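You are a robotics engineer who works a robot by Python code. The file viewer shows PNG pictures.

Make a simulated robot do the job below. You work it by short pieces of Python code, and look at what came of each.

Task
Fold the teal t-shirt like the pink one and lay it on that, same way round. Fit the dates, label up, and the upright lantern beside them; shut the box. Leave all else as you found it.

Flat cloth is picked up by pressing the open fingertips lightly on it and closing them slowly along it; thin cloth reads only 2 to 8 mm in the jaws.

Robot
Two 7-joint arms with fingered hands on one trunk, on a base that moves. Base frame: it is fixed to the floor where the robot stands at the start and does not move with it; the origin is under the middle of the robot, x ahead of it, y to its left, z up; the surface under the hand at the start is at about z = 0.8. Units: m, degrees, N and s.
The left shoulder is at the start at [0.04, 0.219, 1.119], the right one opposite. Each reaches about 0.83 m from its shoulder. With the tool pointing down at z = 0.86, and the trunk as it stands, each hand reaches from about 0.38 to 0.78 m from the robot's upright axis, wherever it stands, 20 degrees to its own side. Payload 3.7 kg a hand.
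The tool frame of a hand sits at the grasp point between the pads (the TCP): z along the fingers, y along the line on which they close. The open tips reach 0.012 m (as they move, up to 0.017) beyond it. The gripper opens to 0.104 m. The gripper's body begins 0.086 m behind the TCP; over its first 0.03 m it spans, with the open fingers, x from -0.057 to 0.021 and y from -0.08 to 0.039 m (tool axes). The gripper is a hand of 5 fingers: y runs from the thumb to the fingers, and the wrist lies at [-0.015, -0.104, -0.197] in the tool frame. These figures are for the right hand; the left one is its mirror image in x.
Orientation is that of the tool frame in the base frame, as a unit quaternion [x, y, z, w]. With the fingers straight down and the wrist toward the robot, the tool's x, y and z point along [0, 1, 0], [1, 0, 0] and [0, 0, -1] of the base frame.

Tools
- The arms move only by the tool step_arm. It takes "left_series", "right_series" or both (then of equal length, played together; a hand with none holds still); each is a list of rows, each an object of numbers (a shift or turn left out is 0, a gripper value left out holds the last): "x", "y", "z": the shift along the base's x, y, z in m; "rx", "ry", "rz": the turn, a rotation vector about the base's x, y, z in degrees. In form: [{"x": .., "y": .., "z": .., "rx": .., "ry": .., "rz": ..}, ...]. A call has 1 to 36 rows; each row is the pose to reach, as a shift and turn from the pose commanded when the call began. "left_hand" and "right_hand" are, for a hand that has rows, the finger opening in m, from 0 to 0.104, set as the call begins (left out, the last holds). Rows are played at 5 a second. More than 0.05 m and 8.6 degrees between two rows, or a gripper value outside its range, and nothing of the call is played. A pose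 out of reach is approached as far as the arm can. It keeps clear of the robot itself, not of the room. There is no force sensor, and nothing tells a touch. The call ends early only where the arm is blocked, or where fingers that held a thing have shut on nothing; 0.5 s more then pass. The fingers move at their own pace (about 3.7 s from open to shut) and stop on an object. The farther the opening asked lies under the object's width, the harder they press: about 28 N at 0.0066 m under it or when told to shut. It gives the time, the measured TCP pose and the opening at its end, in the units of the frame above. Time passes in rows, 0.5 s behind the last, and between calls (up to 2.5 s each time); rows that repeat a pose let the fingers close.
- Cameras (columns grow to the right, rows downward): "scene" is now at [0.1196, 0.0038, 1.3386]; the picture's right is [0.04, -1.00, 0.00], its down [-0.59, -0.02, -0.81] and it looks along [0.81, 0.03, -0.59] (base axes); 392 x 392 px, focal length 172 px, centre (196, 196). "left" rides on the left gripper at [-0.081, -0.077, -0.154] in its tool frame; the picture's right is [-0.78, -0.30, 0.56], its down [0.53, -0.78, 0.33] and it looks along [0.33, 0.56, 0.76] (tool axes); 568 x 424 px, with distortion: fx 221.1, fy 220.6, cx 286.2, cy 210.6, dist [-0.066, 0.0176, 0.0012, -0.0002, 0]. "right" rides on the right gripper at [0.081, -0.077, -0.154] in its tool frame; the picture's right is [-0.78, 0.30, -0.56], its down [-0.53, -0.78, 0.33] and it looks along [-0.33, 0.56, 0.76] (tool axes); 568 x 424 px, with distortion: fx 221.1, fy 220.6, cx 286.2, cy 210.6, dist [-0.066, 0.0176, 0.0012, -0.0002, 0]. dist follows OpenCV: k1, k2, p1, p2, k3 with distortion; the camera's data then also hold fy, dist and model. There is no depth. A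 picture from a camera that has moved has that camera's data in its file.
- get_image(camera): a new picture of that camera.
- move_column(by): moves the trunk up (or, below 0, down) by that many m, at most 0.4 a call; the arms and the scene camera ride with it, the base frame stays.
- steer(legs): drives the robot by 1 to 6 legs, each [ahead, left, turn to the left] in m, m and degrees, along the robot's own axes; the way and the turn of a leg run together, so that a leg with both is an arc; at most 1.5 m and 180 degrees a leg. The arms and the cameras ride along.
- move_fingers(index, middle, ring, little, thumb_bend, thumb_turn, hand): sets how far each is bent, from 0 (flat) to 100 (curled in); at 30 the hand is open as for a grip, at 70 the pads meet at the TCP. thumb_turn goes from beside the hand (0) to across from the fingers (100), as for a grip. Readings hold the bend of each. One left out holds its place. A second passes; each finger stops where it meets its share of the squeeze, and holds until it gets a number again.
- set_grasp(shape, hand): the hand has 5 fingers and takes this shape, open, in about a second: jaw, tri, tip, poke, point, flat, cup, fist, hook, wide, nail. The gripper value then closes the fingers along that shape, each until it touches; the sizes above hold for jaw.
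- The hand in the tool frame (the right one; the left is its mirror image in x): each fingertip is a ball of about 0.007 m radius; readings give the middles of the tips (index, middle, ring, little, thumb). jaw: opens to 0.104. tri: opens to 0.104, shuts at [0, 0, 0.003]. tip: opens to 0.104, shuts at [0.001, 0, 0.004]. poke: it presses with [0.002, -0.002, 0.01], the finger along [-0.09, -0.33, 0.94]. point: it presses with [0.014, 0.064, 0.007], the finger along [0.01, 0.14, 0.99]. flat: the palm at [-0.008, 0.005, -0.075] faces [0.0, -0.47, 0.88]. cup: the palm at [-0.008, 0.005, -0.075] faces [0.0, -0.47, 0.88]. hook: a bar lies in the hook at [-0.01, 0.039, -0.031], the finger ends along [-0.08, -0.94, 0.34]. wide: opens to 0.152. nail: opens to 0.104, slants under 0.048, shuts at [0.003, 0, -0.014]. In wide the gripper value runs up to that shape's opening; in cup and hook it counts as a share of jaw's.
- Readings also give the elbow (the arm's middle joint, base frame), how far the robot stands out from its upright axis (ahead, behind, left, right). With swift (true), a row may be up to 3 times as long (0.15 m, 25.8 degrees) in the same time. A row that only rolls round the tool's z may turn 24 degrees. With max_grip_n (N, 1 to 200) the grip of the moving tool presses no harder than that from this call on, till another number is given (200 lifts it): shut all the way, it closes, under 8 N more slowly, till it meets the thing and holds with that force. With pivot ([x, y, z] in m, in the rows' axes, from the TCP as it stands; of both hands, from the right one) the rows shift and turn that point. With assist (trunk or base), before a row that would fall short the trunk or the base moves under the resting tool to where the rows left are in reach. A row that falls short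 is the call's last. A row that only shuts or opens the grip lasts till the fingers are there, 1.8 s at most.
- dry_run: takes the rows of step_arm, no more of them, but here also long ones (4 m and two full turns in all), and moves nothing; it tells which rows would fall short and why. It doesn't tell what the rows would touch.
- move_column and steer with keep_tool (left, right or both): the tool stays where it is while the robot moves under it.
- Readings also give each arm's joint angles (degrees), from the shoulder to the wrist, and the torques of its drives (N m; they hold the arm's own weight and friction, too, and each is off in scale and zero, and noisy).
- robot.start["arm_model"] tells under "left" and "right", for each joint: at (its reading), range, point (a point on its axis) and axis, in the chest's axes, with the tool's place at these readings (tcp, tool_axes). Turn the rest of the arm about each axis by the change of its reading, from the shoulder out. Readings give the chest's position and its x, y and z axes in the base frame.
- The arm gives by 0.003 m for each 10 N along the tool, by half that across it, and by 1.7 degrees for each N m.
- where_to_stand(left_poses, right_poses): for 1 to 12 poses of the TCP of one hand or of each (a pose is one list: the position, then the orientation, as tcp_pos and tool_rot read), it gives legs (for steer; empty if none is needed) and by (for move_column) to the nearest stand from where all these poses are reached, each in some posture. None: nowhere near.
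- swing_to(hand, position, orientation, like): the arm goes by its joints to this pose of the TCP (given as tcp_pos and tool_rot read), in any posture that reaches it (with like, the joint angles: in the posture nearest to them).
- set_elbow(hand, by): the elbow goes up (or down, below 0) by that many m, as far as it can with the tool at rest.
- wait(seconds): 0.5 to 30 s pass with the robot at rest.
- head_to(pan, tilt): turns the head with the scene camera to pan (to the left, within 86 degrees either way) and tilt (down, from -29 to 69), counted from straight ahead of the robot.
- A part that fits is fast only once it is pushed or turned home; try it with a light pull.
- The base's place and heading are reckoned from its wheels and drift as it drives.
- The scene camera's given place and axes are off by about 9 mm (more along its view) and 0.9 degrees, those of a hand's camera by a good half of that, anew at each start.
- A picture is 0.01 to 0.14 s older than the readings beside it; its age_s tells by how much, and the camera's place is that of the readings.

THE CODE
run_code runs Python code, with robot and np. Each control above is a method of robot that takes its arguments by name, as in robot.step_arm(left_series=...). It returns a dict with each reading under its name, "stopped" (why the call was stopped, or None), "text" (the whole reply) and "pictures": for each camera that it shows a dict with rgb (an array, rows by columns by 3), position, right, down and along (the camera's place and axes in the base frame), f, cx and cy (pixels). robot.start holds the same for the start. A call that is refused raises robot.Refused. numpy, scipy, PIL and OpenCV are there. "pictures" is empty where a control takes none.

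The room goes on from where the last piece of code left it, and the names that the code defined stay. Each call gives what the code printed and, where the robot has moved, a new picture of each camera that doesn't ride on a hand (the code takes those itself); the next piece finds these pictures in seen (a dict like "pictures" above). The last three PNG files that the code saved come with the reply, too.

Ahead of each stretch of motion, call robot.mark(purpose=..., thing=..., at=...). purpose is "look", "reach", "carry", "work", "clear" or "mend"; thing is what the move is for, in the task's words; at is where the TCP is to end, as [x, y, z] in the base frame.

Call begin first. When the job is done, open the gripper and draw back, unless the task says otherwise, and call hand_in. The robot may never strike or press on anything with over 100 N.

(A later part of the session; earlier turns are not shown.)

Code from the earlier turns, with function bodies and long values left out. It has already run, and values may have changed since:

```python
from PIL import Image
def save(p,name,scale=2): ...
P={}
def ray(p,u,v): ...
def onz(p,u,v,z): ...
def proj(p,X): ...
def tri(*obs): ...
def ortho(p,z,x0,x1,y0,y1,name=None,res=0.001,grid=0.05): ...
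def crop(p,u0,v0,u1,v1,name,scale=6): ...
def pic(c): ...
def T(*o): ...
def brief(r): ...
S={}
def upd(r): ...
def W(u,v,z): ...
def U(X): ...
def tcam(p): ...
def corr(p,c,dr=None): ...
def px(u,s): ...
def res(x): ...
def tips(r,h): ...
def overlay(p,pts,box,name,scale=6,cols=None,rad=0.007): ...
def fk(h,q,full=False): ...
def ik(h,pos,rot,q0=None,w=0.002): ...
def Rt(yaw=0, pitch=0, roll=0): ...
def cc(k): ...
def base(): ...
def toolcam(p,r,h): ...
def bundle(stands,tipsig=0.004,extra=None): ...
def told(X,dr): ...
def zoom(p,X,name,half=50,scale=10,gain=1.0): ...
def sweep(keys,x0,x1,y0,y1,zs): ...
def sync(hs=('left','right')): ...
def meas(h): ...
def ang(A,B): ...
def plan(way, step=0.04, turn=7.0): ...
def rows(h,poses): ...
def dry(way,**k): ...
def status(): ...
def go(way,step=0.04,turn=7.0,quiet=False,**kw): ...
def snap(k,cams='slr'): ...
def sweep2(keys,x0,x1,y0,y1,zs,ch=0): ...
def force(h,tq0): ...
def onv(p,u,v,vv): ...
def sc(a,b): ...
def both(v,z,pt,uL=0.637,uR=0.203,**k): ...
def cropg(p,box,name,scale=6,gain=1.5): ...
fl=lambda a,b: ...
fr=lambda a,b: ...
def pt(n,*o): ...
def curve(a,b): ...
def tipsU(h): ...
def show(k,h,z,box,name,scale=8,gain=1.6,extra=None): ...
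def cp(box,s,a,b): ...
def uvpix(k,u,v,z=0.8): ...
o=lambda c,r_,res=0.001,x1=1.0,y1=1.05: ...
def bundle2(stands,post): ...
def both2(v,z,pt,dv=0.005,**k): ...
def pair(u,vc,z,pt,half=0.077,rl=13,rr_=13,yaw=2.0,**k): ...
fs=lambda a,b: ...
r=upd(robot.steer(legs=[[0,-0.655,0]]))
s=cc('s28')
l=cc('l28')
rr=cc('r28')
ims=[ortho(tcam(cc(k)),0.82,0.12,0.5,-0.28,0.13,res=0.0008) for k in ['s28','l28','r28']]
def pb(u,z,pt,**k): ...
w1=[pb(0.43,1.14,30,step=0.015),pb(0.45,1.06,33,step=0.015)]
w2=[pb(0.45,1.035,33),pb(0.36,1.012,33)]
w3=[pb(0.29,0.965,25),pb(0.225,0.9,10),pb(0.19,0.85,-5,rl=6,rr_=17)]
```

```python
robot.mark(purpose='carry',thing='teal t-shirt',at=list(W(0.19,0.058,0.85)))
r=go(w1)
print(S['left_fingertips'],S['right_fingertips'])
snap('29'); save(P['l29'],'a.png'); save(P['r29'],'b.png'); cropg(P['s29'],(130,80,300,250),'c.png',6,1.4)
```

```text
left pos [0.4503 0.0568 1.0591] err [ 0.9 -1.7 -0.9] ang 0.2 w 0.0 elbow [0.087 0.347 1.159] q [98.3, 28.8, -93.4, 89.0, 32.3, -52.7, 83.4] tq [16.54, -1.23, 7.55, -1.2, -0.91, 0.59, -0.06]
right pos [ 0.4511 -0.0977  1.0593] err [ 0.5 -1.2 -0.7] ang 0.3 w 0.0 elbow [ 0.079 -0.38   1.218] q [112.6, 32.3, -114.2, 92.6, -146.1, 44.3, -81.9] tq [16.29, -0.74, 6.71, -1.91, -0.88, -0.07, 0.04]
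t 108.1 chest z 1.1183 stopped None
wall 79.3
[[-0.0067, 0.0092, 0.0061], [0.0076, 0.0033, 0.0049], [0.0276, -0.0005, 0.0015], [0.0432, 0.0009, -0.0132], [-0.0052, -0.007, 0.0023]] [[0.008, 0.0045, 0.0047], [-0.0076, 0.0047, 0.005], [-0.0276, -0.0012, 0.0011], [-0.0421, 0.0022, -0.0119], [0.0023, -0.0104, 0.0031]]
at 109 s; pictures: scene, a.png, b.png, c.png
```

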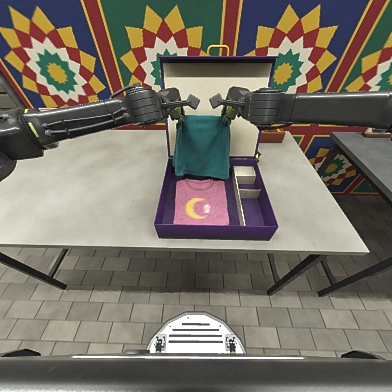

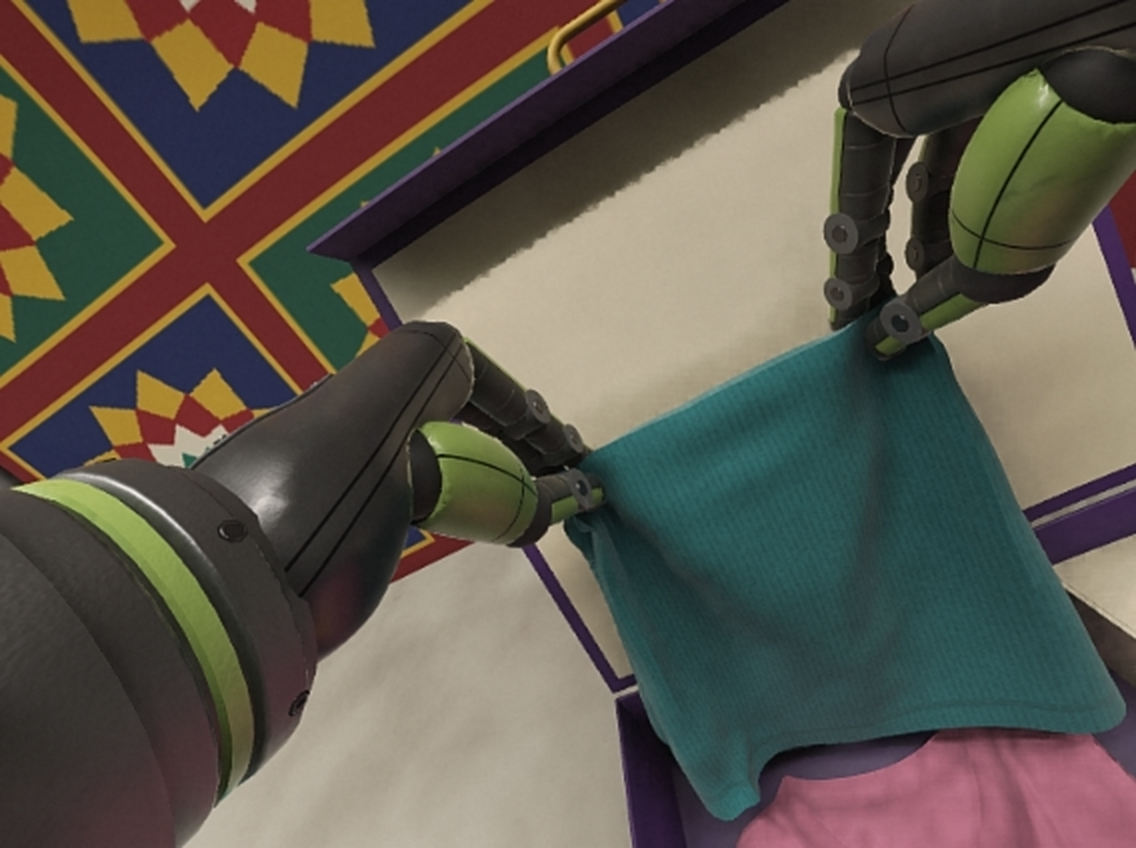

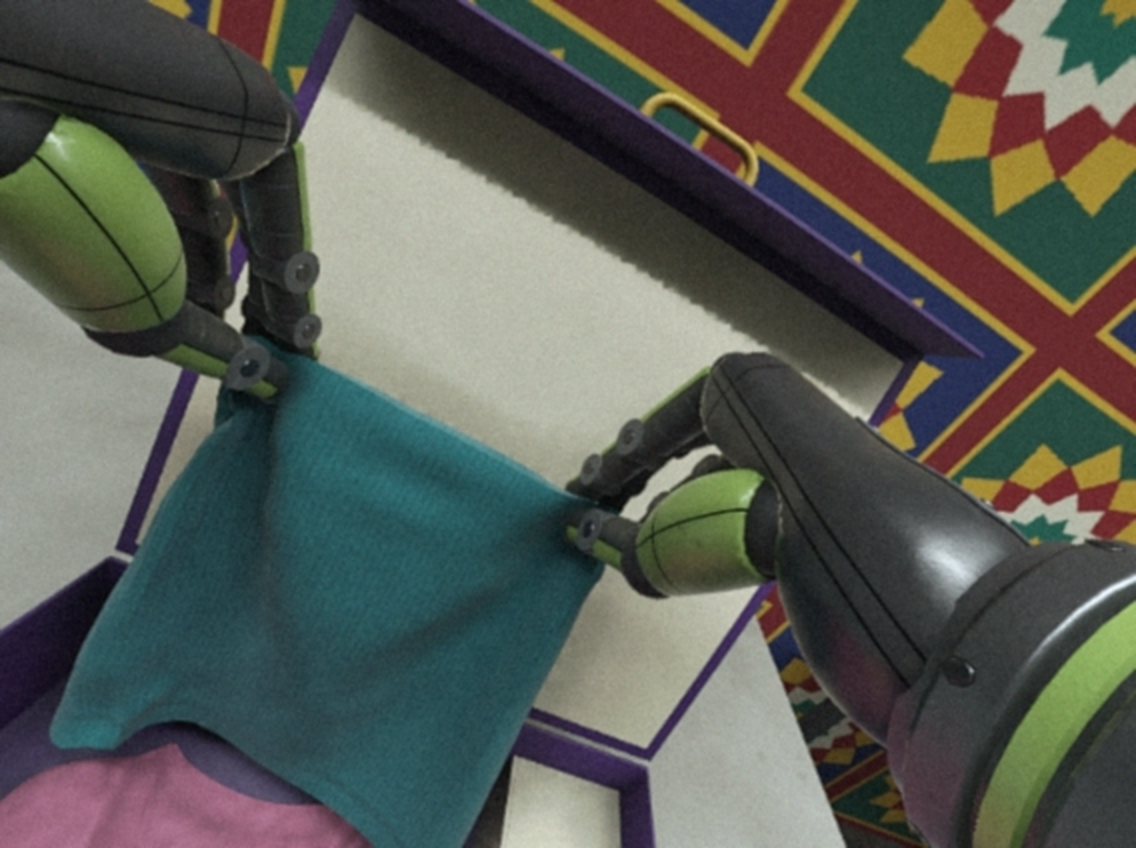

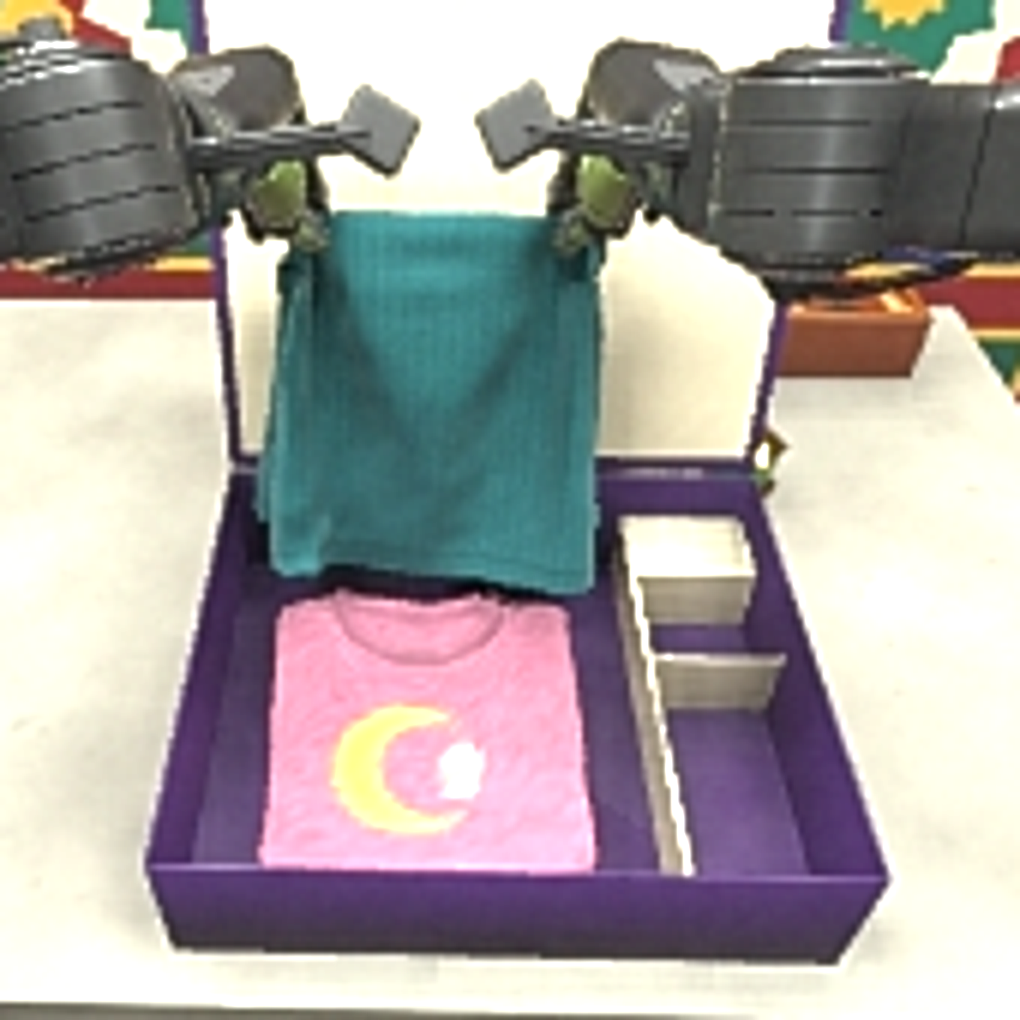

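```python
s=cc('s29');l=cc('l29');rr=cc('r29')
fs=lambda a,b:(s,*cp((130,80),6,a,b))
pt('hem R',fs(588,592),(l,1120/2,722/2))
pt('hem L',fs(280,577),(l,724/2,820/2),(rr,56/2,743/2))
pt('hem L2',fs(318,575),(l,757/2,800/2),(rr,112/2,748/2))
print(curve([(l,860/2,737/2),(l,950/2,729/2),(l,1020/2,731/2)],[fs(335,566),fs(430,571),fs(500,583),fs(560,592)]))
print(curve([(rr,200/2,724/2),(rr,290/2,785/2)],[fs(335,566),fs(430,571),fs(500,583),fs(560,592)]))
cropg(P['l29'],(265,200,400,420),'a.png',6,1.9)
```

```text
hem R [ 0.3957 -0.123   0.8385] [0.0055, 0.0055]
hem L [0.3951 0.0766 0.8493] [0.0021, 0.0041, 0.0062]
hem L2 [0.3988 0.0541 0.8494] [0.0009, 0.0054, 0.005]
[([0.42, -0.008, 0.837], 0.0002), ([0.409, -0.051, 0.84], 0.0), ([0.398, -0.077, 0.845], 0.0003)]
[([0.419, 0.026, 0.839], 0.0), ([0.404, -0.034, 0.848], 0.0004)]
at 109 s; pictures: a.png
```

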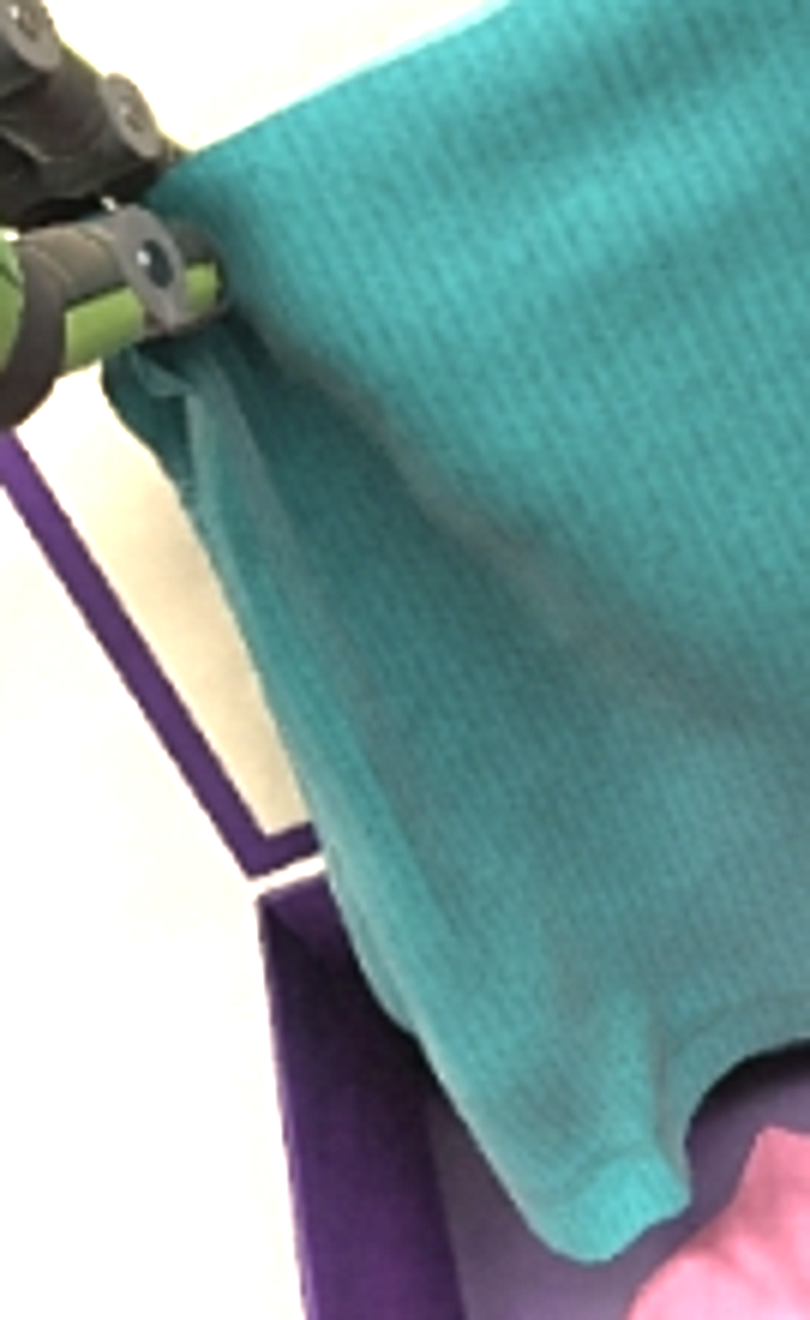

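```python
r=go([pb(0.448,1.03,33,half=0.0765,step=0.01),pb(0.405,1.027,33,half=0.0765,step=0.012),pb(0.345,1.014,32,half=0.0765,step=0.012)])
print(S['left_fingertips'],S['right_fingertips'])
snap('30'); save(P['l30'],'a.png'); save(P['r30'],'b.png'); cropg(P['s30'],(130,80,300,250),'c.png',6,1.4)
```

```text
left pos [0.3447 0.0558 1.0127] err [ 0.3 -1.7 -1.3] ang 0.3 w 0.0 elbow [0.066 0.387 1.138] q [94.6, 36.9, -94.8, 115.1, 23.0, -68.1, 95.0] tq [14.38, -0.82, 7.35, -0.52, -0.87, 0.34, -0.07]
right pos [ 0.3462 -0.0967  1.0137] err [ 0.7 -1.2 -0.3] ang 0.2 w 0.0 elbow [ 0.061 -0.419  1.199] q [110.5, 40.4, -113.9, 118.2, -156.7, 61.1, -71.9] tq [14.1, -1.51, 6.4, -1.71, -0.9, 0.01, -0.03]
t 111.8 chest z 1.1171 stopped None
wall 66.9
[[-0.0067, 0.0092, 0.0061], [0.0076, 0.0033, 0.0049], [0.0276, -0.0005, 0.0015], [0.0432, 0.0009, -0.0132], [-0.0052, -0.007, 0.0023]] [[0.008, 0.0045, 0.0047], [-0.0076, 0.0047, 0.005], [-0.0276, -0.0012, 0.0011], [-0.0421, 0.0022, -0.0119], [0.0023, -0.0104, 0.0031]]
at 113 s; pictures: scene, a.png, b.png, c.png
```

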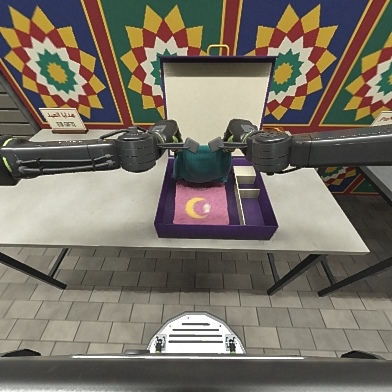

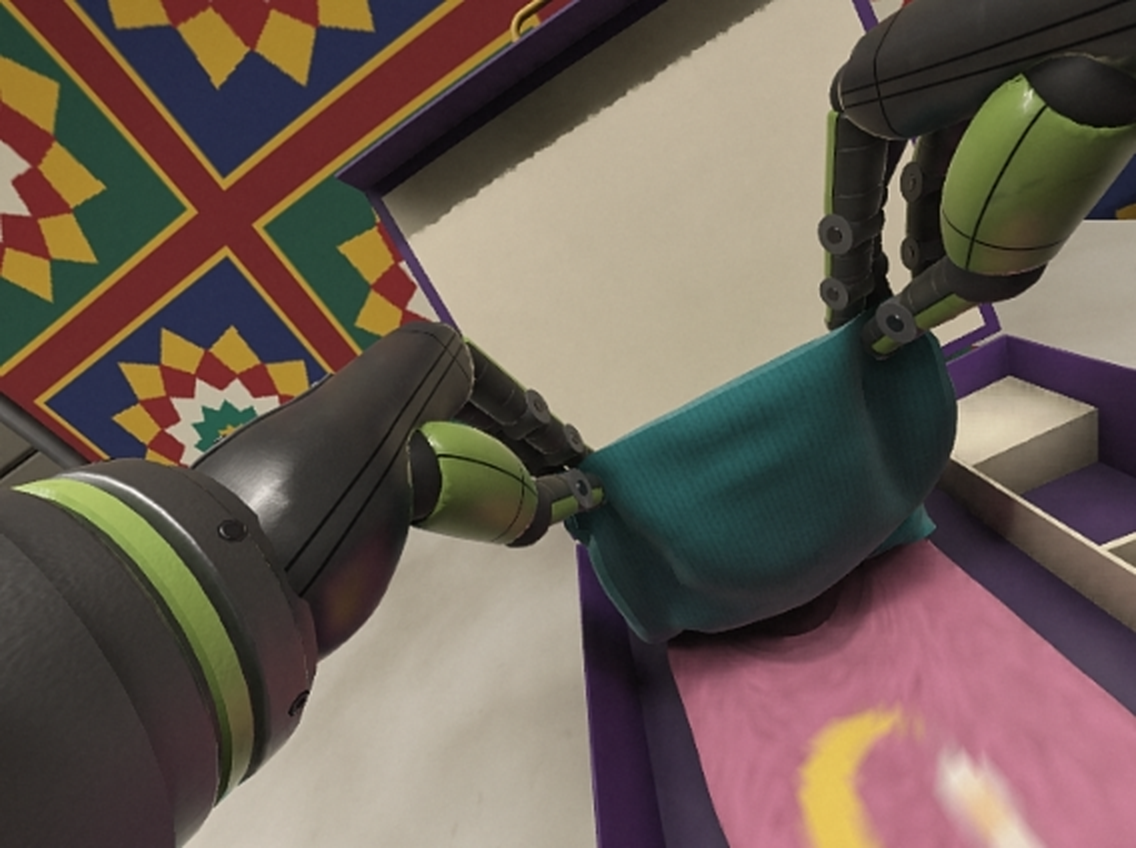

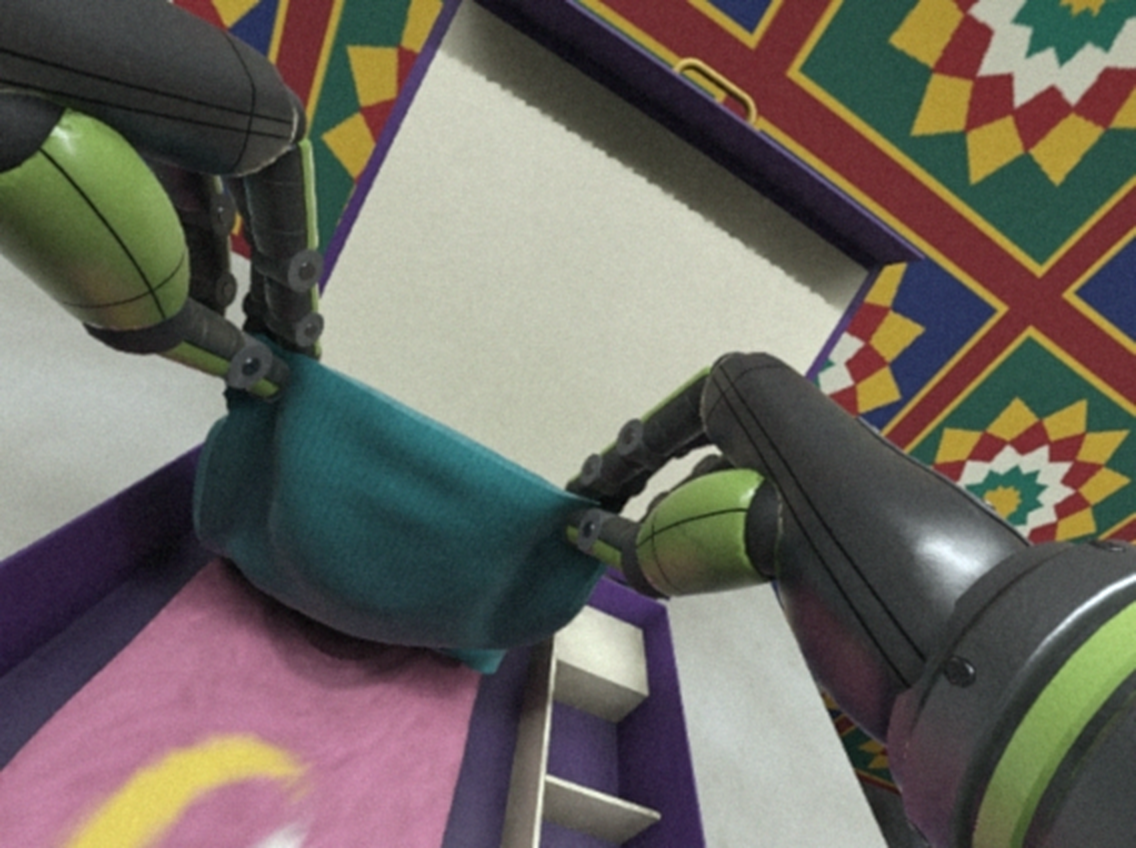

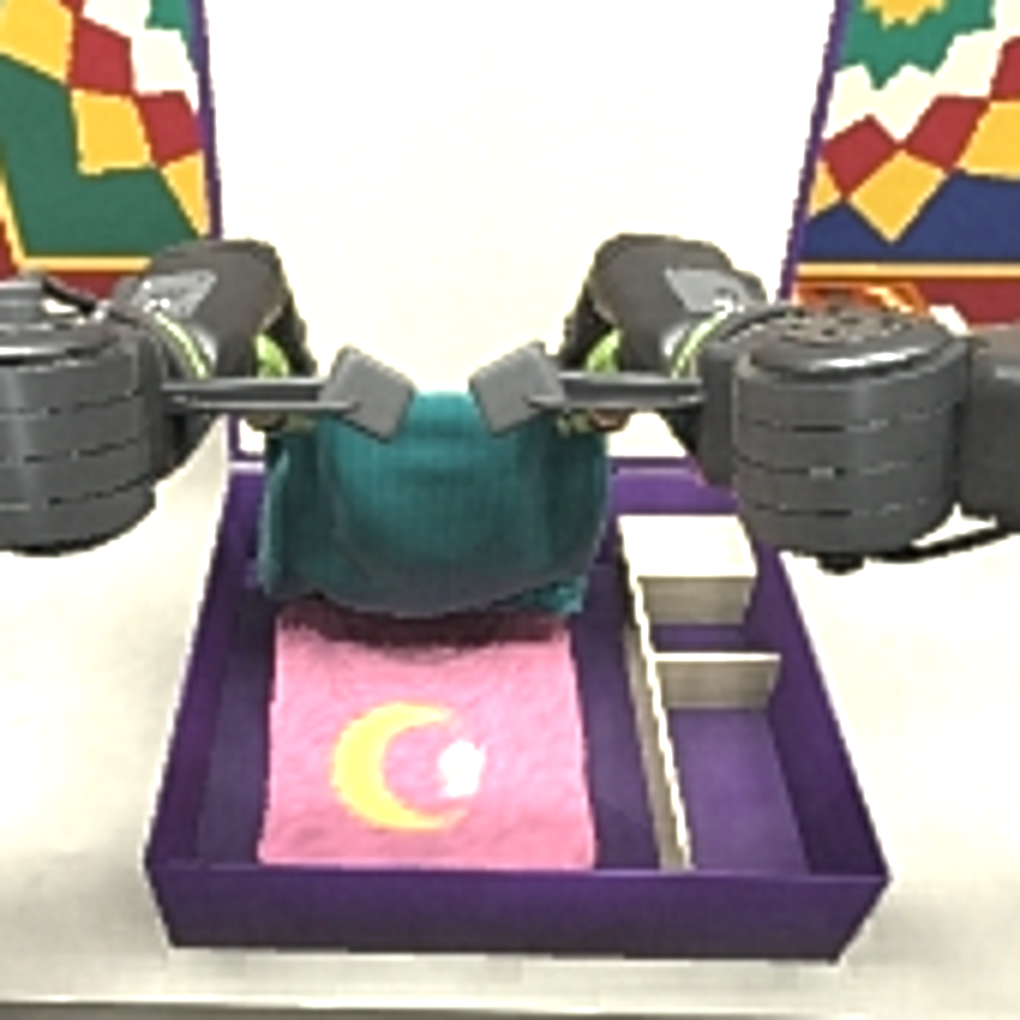

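```python
def intool(p,h,u,v,x=0.0):
    q=toolcam(p,S,h); o,d=ray(q,u,v); return (o+d*(x-o[0])/d[0]).round(4)
l=cc('l30')
for a,b in [(880,360),(915,338),(965,308),(1000,302),(1040,283),(1050,262),(1100,195),(1134,130)]:
    print((a,b),intool(l,'right',a/2,b/2,0.0))
print('fingers back')
for a,b in [(826,320),(820,290),(818,235),(828,115),(845,70),(880,25)]:
    print((a,b),intool(l,'right',a/2,b/2,0.008))
s=cc('s28')
S28={'left_tcp_pos':W(0.3431,0.0625,1.1555)}
cropg(P['s28'],(120,20,290,120),'a.png',8,1.8)
```

```text
(880, 360) [ 0.     -0.003   0.0272]
(915, 338) [ 0.     -0.0115  0.0034]
(965, 308) [ 0.     -0.0207 -0.0216]
(1000, 302) [ 0.     -0.0284 -0.0311]
(1040, 283) [ 0.     -0.0336 -0.043 ]
(1050, 262) [ 0.     -0.0321 -0.0492]
(1100, 195) [ 0.     -0.0307 -0.0677]
(1134, 130) [ 0.     -0.0271 -0.0803]
fingers back
(826, 320) [0.008  0.0259 0.0244]
(820, 290) [0.008  0.035  0.0127]
(818, 235) [ 0.008   0.0452 -0.0113]
(828, 115) [ 0.008   0.0552 -0.0572]
(845, 70) [ 0.008   0.052  -0.0726]
(880, 25) [ 0.008   0.0423 -0.0868]
at 113 s; pictures: a.png
```

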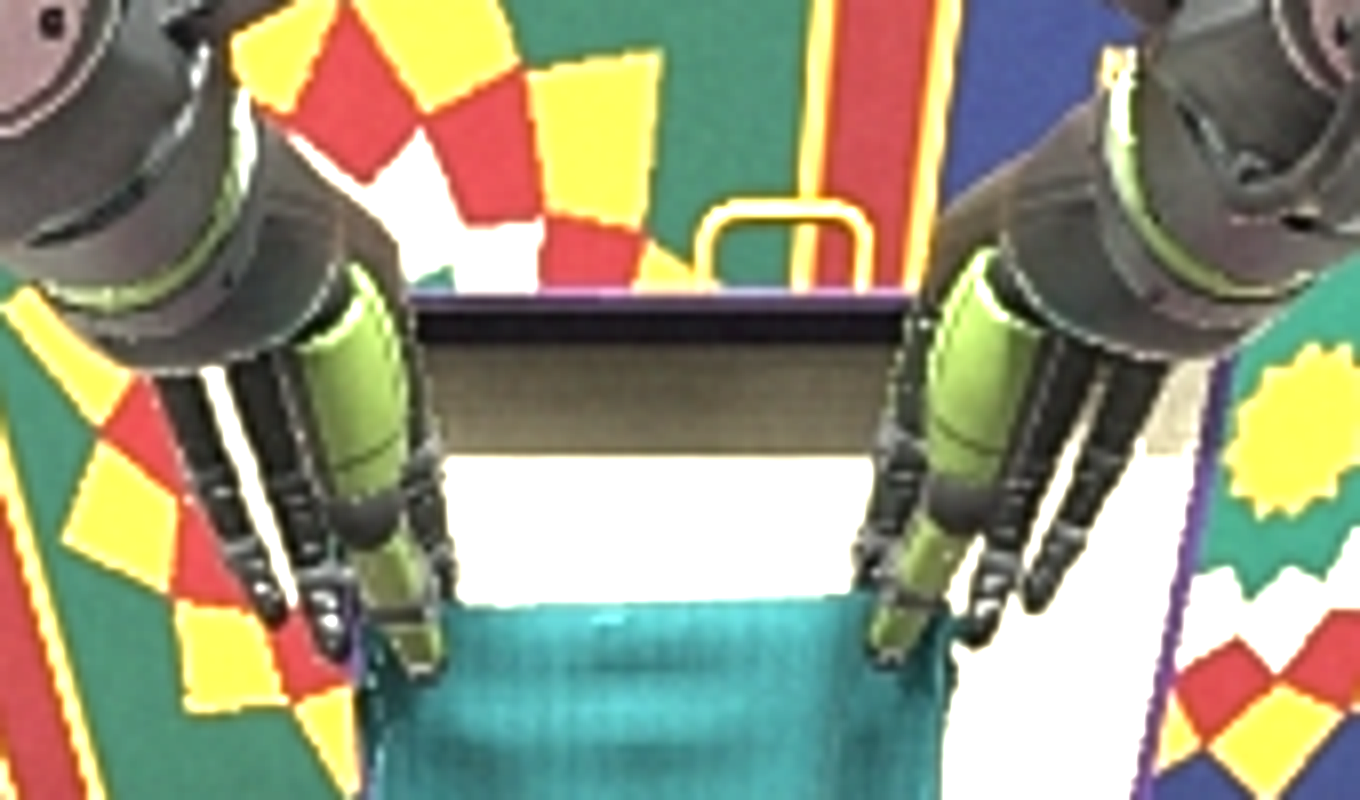

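```python
w=[pb(0.282,0.976,24,half=0.0765,vc=-0.02,rl=9,rr_=13.5,step=0.014),pb(0.228,0.925,8,half=0.0765,vc=-0.022,rl=5,rr_=17.5,step=0.013),pb(0.203,0.895,0,half=0.0765,vc=-0.023,rl=2,rr_=20,step=0.012)]
d=dry(w)
if 'every row is in reach' in d['text']:
    r=go(w)
    print(S['left_fingertips'],S['right_fingertips'])
    snap('31'); save(P['l31'],'a.png'); save(P['r31'],'b.png'); cropg(P['s31'],(130,130,300,260),'c.png',7,1.5)
```

```text
16 rows: every row is in reach
left fingertips at the last pose, as now bent (base frame): [[0.203, 0.079, 0.888], [0.193, 0.093, 0.889], [0.187, 0.112, 0.892], [0.185, 0.127, 0.906], [0.186, 0.078, 0.891]]
right fingertips at the last pose, as now bent (base frame): [[0.221, -0.056, 0.893], [0.224, -0.071, 0.887], [0.222, -0.092, 0.885], [0.227, -0.108, 0.891], [0.208, -0.065, 0.892]]
left pos [0.2032 0.051  0.894 ] err [ 0.7 -2.5 -1. ] ang 0.3 w 0.0 elbow [0.08  0.364 1.121] q [90.8, 32.2, -96.6, 124.2, 49.7, -84.7, 95.2] tq [13.73, 0.16, 6.72, 0.69, -0.54, 0.21, -0.11]
right pos [ 0.2044 -0.1013  0.8944] err [ 0.8 -1.8 -0.6] ang 0.4 w 0.0 elbow [ 0.039 -0.453  1.17 ] q [105.6, 48.6, -117.5, 131.0, -135.5, 55.0, -71.3] tq [12.11, -0.87, 5.79, -0.2, -0.54, -0.34, -0.02]
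t 116.5 chest z 1.1188 stopped None
wall 107.7
[[-0.0071, 0.0085, 0.0059], [0.0077, 0.0014, 0.0048], [0.0276, -0.0005, 0.0015], [0.0432, 0.0009, -0.0132], [-0.0052, -0.007, 0.0023]] [[0.008, 0.0045, 0.0047], [-0.0076, 0.0047, 0.005], [-0.0276, -0.0012, 0.0011], [-0.0421, 0.0022, -0.0119], [0.0023, -0.0104, 0.0031]]
at 119 s; pictures: scene, a.png, b.png, c.png
```

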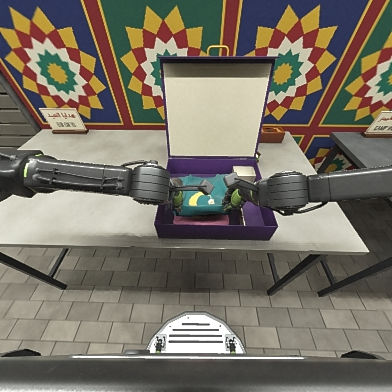

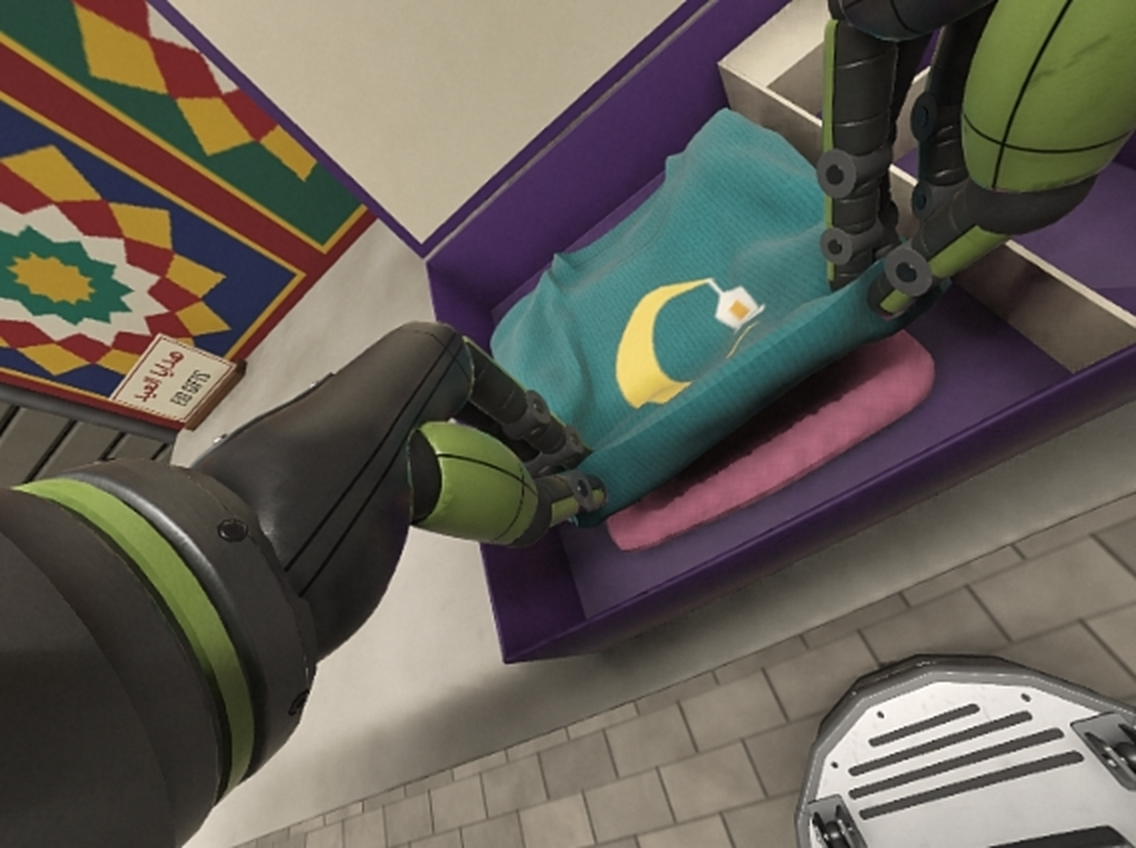

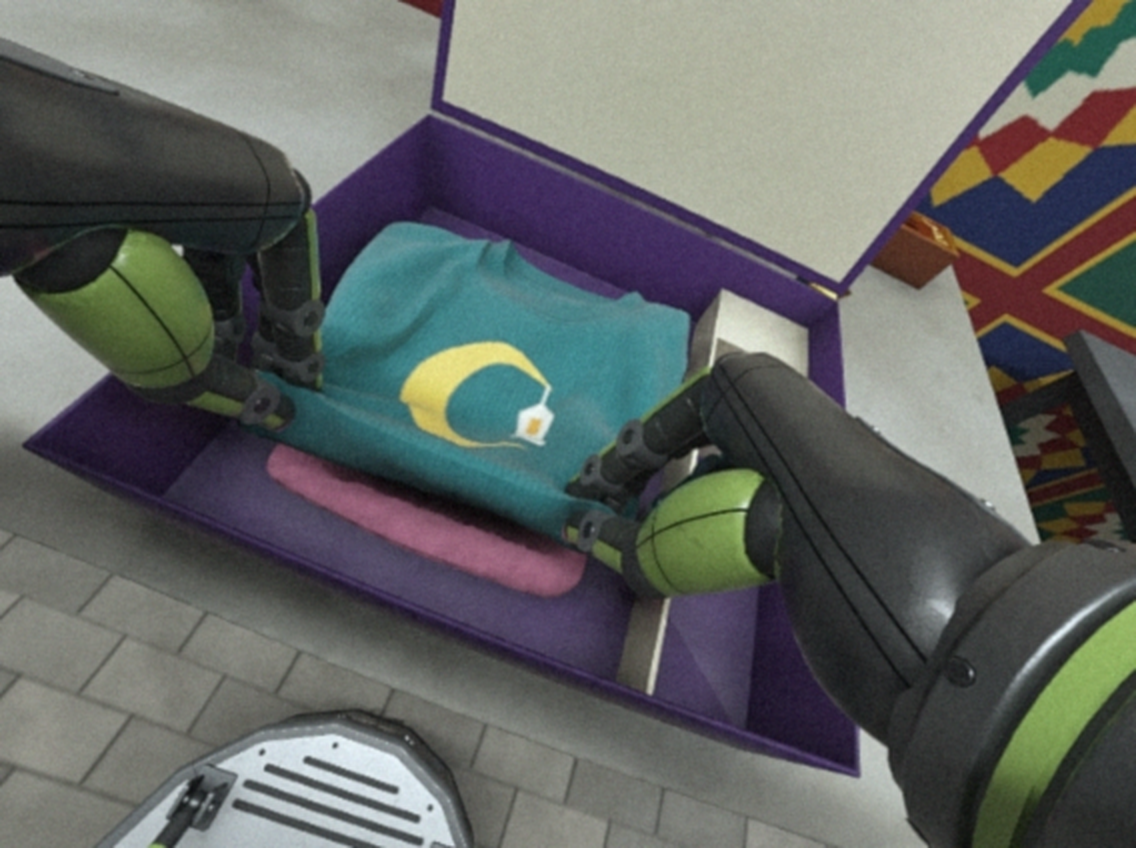

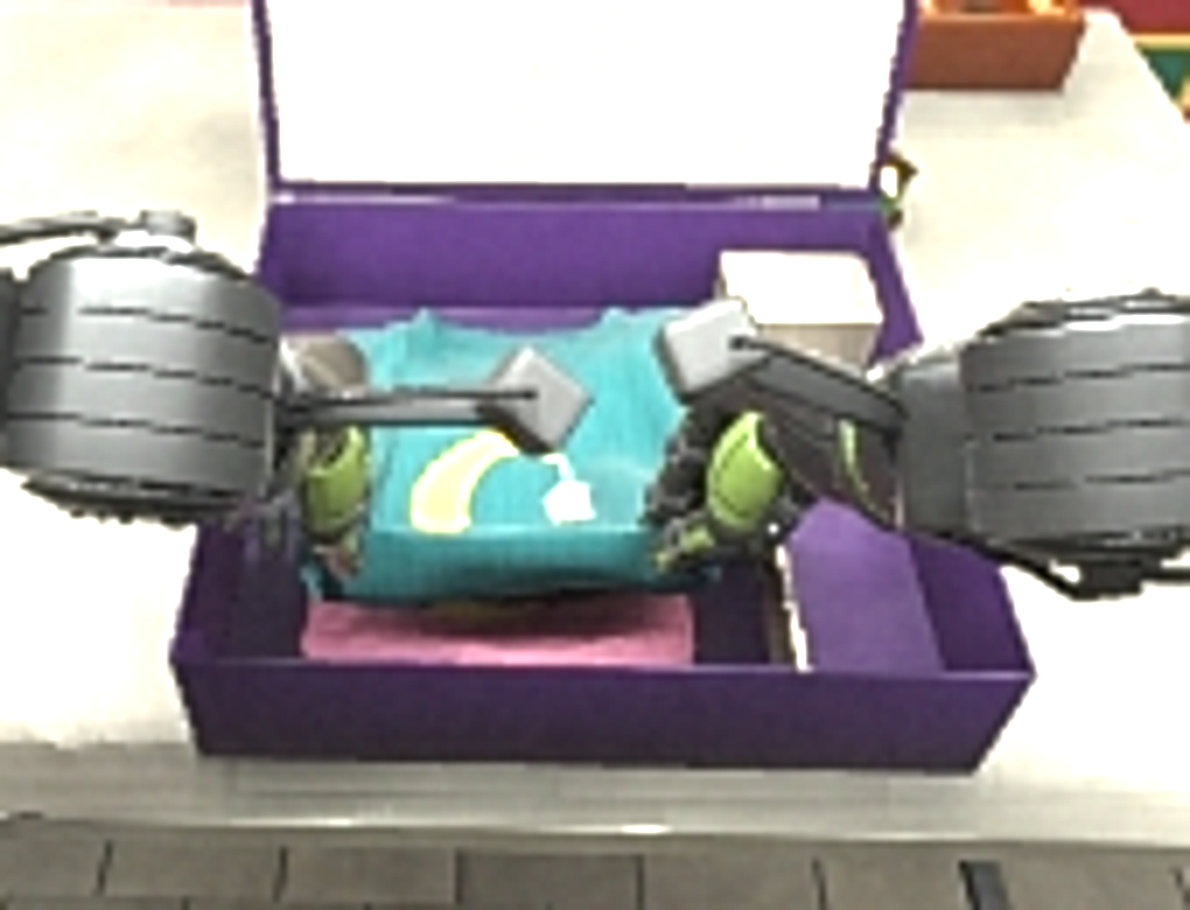

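```python
ims=[ortho(tcam(cc(k)),0.828,0.12,0.5,-0.2,0.14,res=0.0006) for k in ['s31','l31','r31']]
Image.fromarray(np.hstack([np.asarray(i) for i in ims])).save('c.png')
cropg(P['l31'],(230,30,440,250),'a.png',5,1.6); cropg(P['r31'],(150,95,360,260),'b.png',6,1.5)
l=cc('l31');rr=cc('r31')
pt('collar L',(l,556/2,254/2),(rr,509/2,240/2)); pt('collar R',(l,669/2,157/2),(rr,638/2,291/2)); pt('shoulder R',(l,724/2,109/2),(rr,688/2,313/2)); pt('shoulder L',(l,493/2,340/2),(rr,395/2,224/2))
pt('lantern top',(l,711/2,280/2),(rr,549/2,388/2))
pt('FL',(l,504/2,663/2),(rr,23/2,444/2)); pt('BL',(l,426/2,262/2),(rr,431/2,114/2)); pt('pink FL',(l,622/2,548/2),(rr,268/2,468/2))
print(U(onz(l,504/2,663/2,0.886)),U(onz(l,426/2,262/2,0.886)))
```

```text
collar L [0.4335 0.0258 0.8274] [0.0022, 0.0022]
collar R [ 0.4567 -0.0939  0.8152] [0.0027, 0.0027]
shoulder R [ 0.4307 -0.138   0.8362] [0.0027, 0.0027]
shoulder L [0.3893 0.1054 0.8333] [0.0017, 0.0017]
lantern top [ 0.3027 -0.057   0.8343] [0.0034, 0.0034]
FL [0.1416 0.1027 0.8993] [0.0028, 0.0028]
BL [0.4903 0.1287 0.8713] [0.002, 0.002]
pink FL [0.1852 0.0656 0.8245] [0.0033, 0.0033]
[0.14608786 0.11679978 0.886     ] [0.46415916 0.11861947 0.886     ]
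at 119 s; pictures: c.png, a.png, b.png
```

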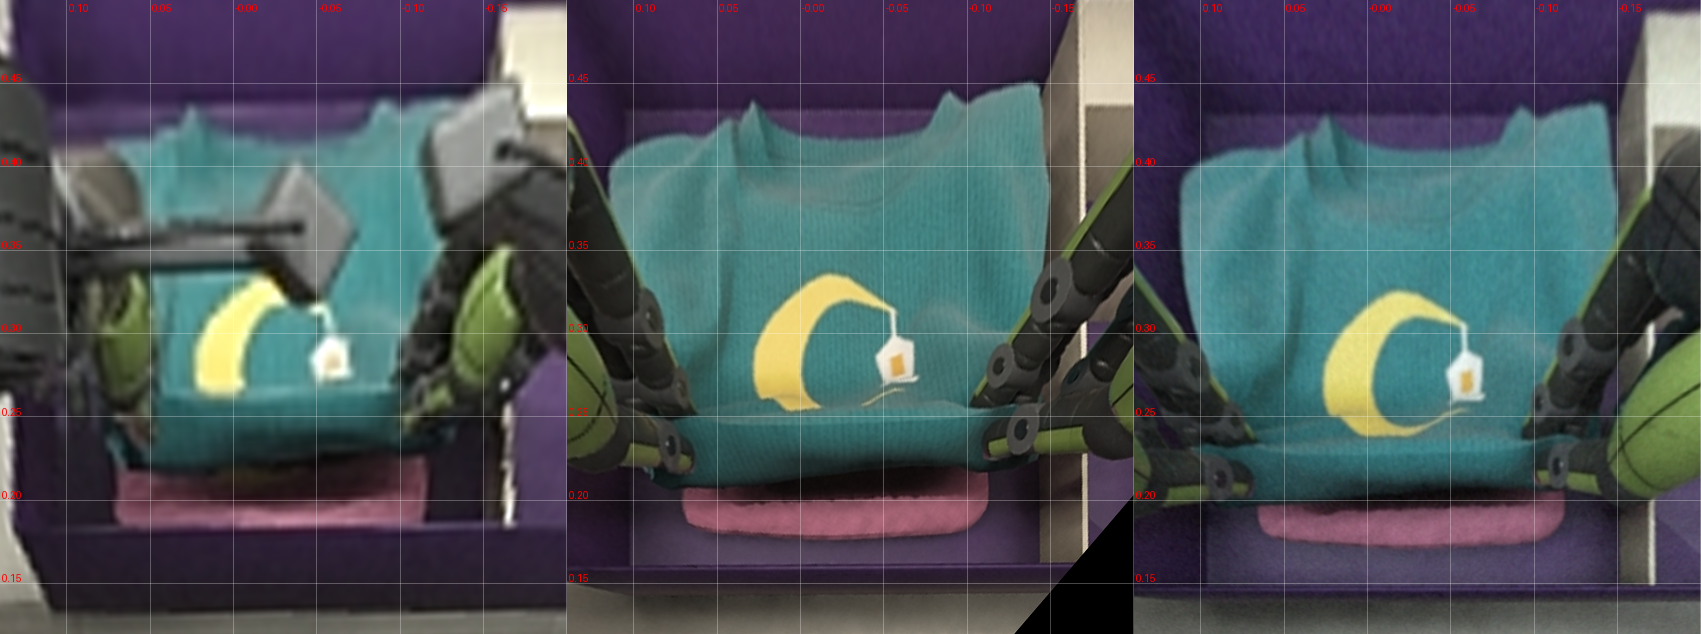

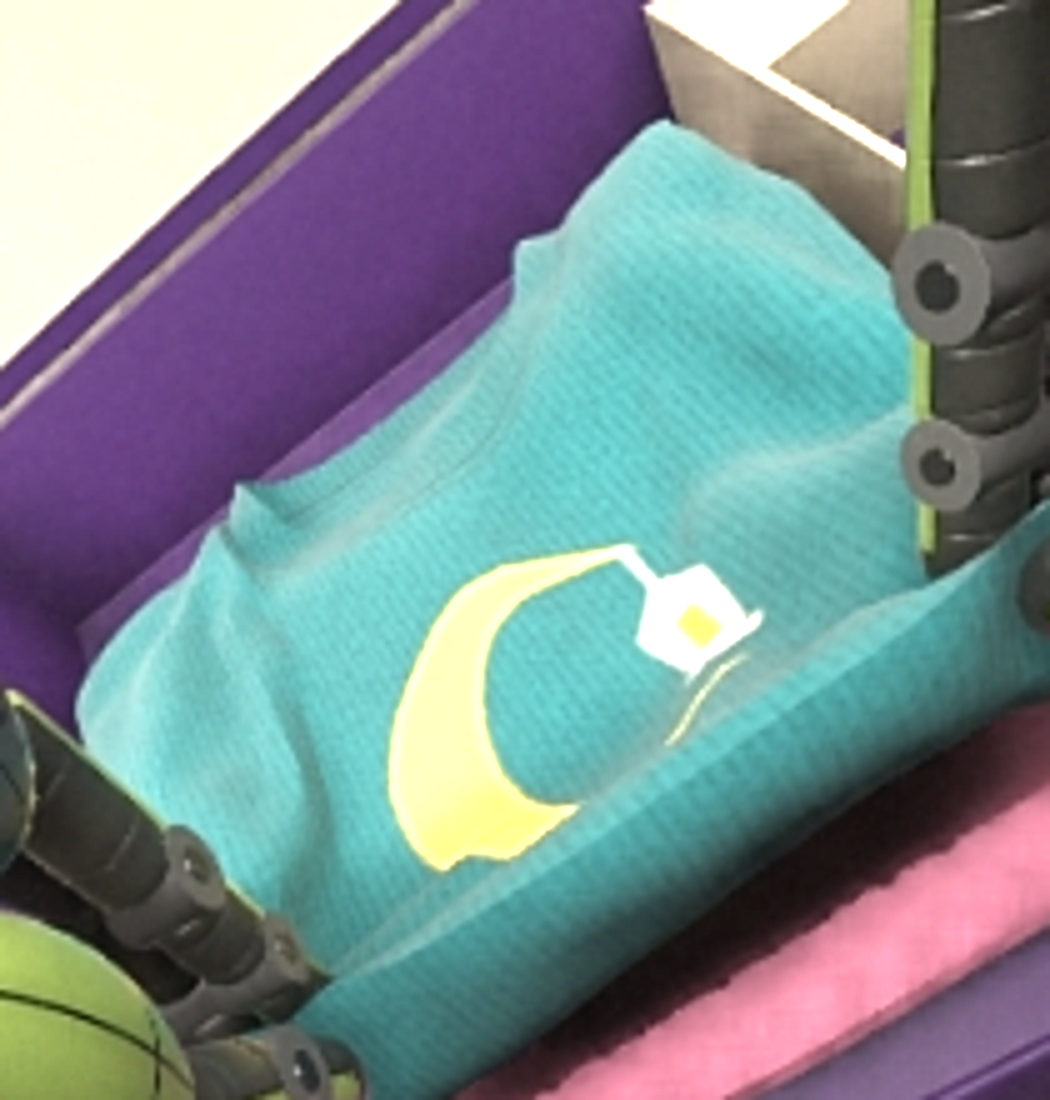

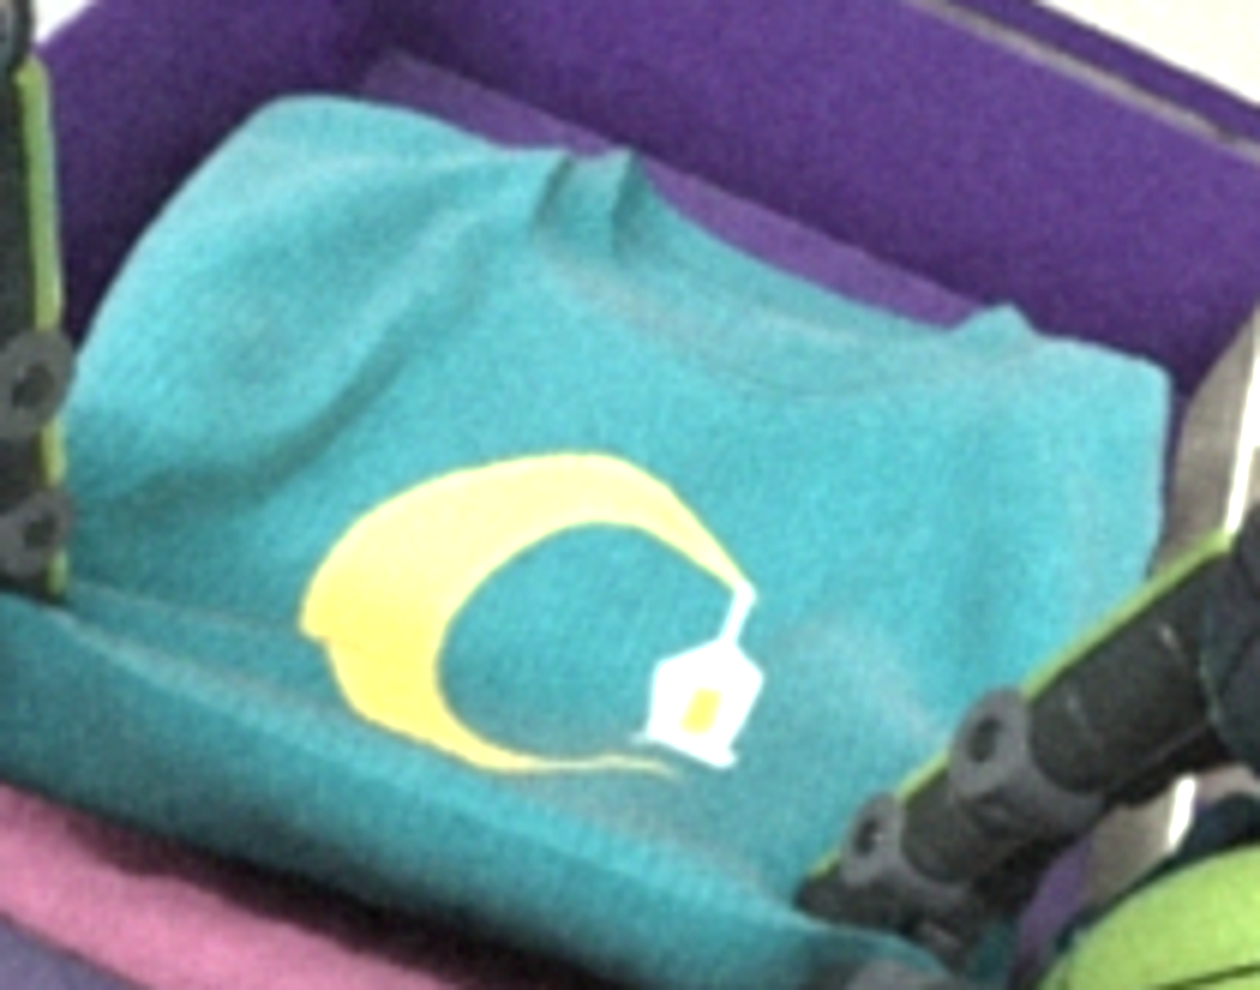

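```python
w=[pb(0.194,0.872,-2,half=0.0765,vc=-0.0225,rl=0,rr_=22,step=0.008),pb(0.193,0.852,-3,half=0.0765,vc=-0.0225,rl=0,rr_=22,step=0.007)]
d=dry(w)
if 'every row is in reach' in d['text']:
    r=go(w)
    print(tipsU('left').round(3),tipsU('right').round(3))
    snap('32'); save(P['l32'],'a.png'); save(P['r32'],'b.png'); cropg(P['s32'],(130,130,300,260),'c.png',7,1.5)
```

```text
7 rows: every row is in reach
left fingertips at the last pose, as now bent (base frame): [[0.192, 0.078, 0.845], [0.182, 0.091, 0.846], [0.177, 0.111, 0.85], [0.176, 0.126, 0.864], [0.176, 0.077, 0.848]]
right fingertips at the last pose, as now bent (base frame): [[0.211, -0.057, 0.85], [0.214, -0.072, 0.844], [0.211, -0.093, 0.841], [0.217, -0.109, 0.847], [0.198, -0.066, 0.85]]
left pos [0.1933 0.0514 0.8526] err [ 0.9 -2.6  0.6] ang 0.4 w 0.0 elbow [0.084 0.356 1.102] q [87.4, 30.5, -100.4, 122.5, 47.2, -83.8, 96.1] tq [12.11, 0.46, 5.33, 0.38, -0.28, -0.1, -0.14]
right pos [ 0.1942 -0.1013  0.8526] err [ 0.7 -2.4  0.6] ang 0.4 w 0.0 elbow [ 0.04  -0.456  1.145] q [99.3, 49.1, -119.6, 129.6, -141.7, 51.0, -68.2] tq [11.24, -1.29, 5.1, 0.21, -0.48, -0.11, -0.04]
t 124.2 chest z 1.118 stopped None
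wall 77.3
[[0.202 0.044 0.846]
 [0.194 0.059 0.848]
 [0.193 0.079 0.851]
 [0.195 0.095 0.866]
 [0.186 0.045 0.85 ]] [[ 0.199 -0.092  0.851]
 [ 0.199 -0.106  0.845]
 [ 0.193 -0.126  0.841]
 [ 0.196 -0.145  0.848]
 [ 0.184 -0.098  0.851]]
at 124 s; pictures: scene, a.png, b.png, c.png
```

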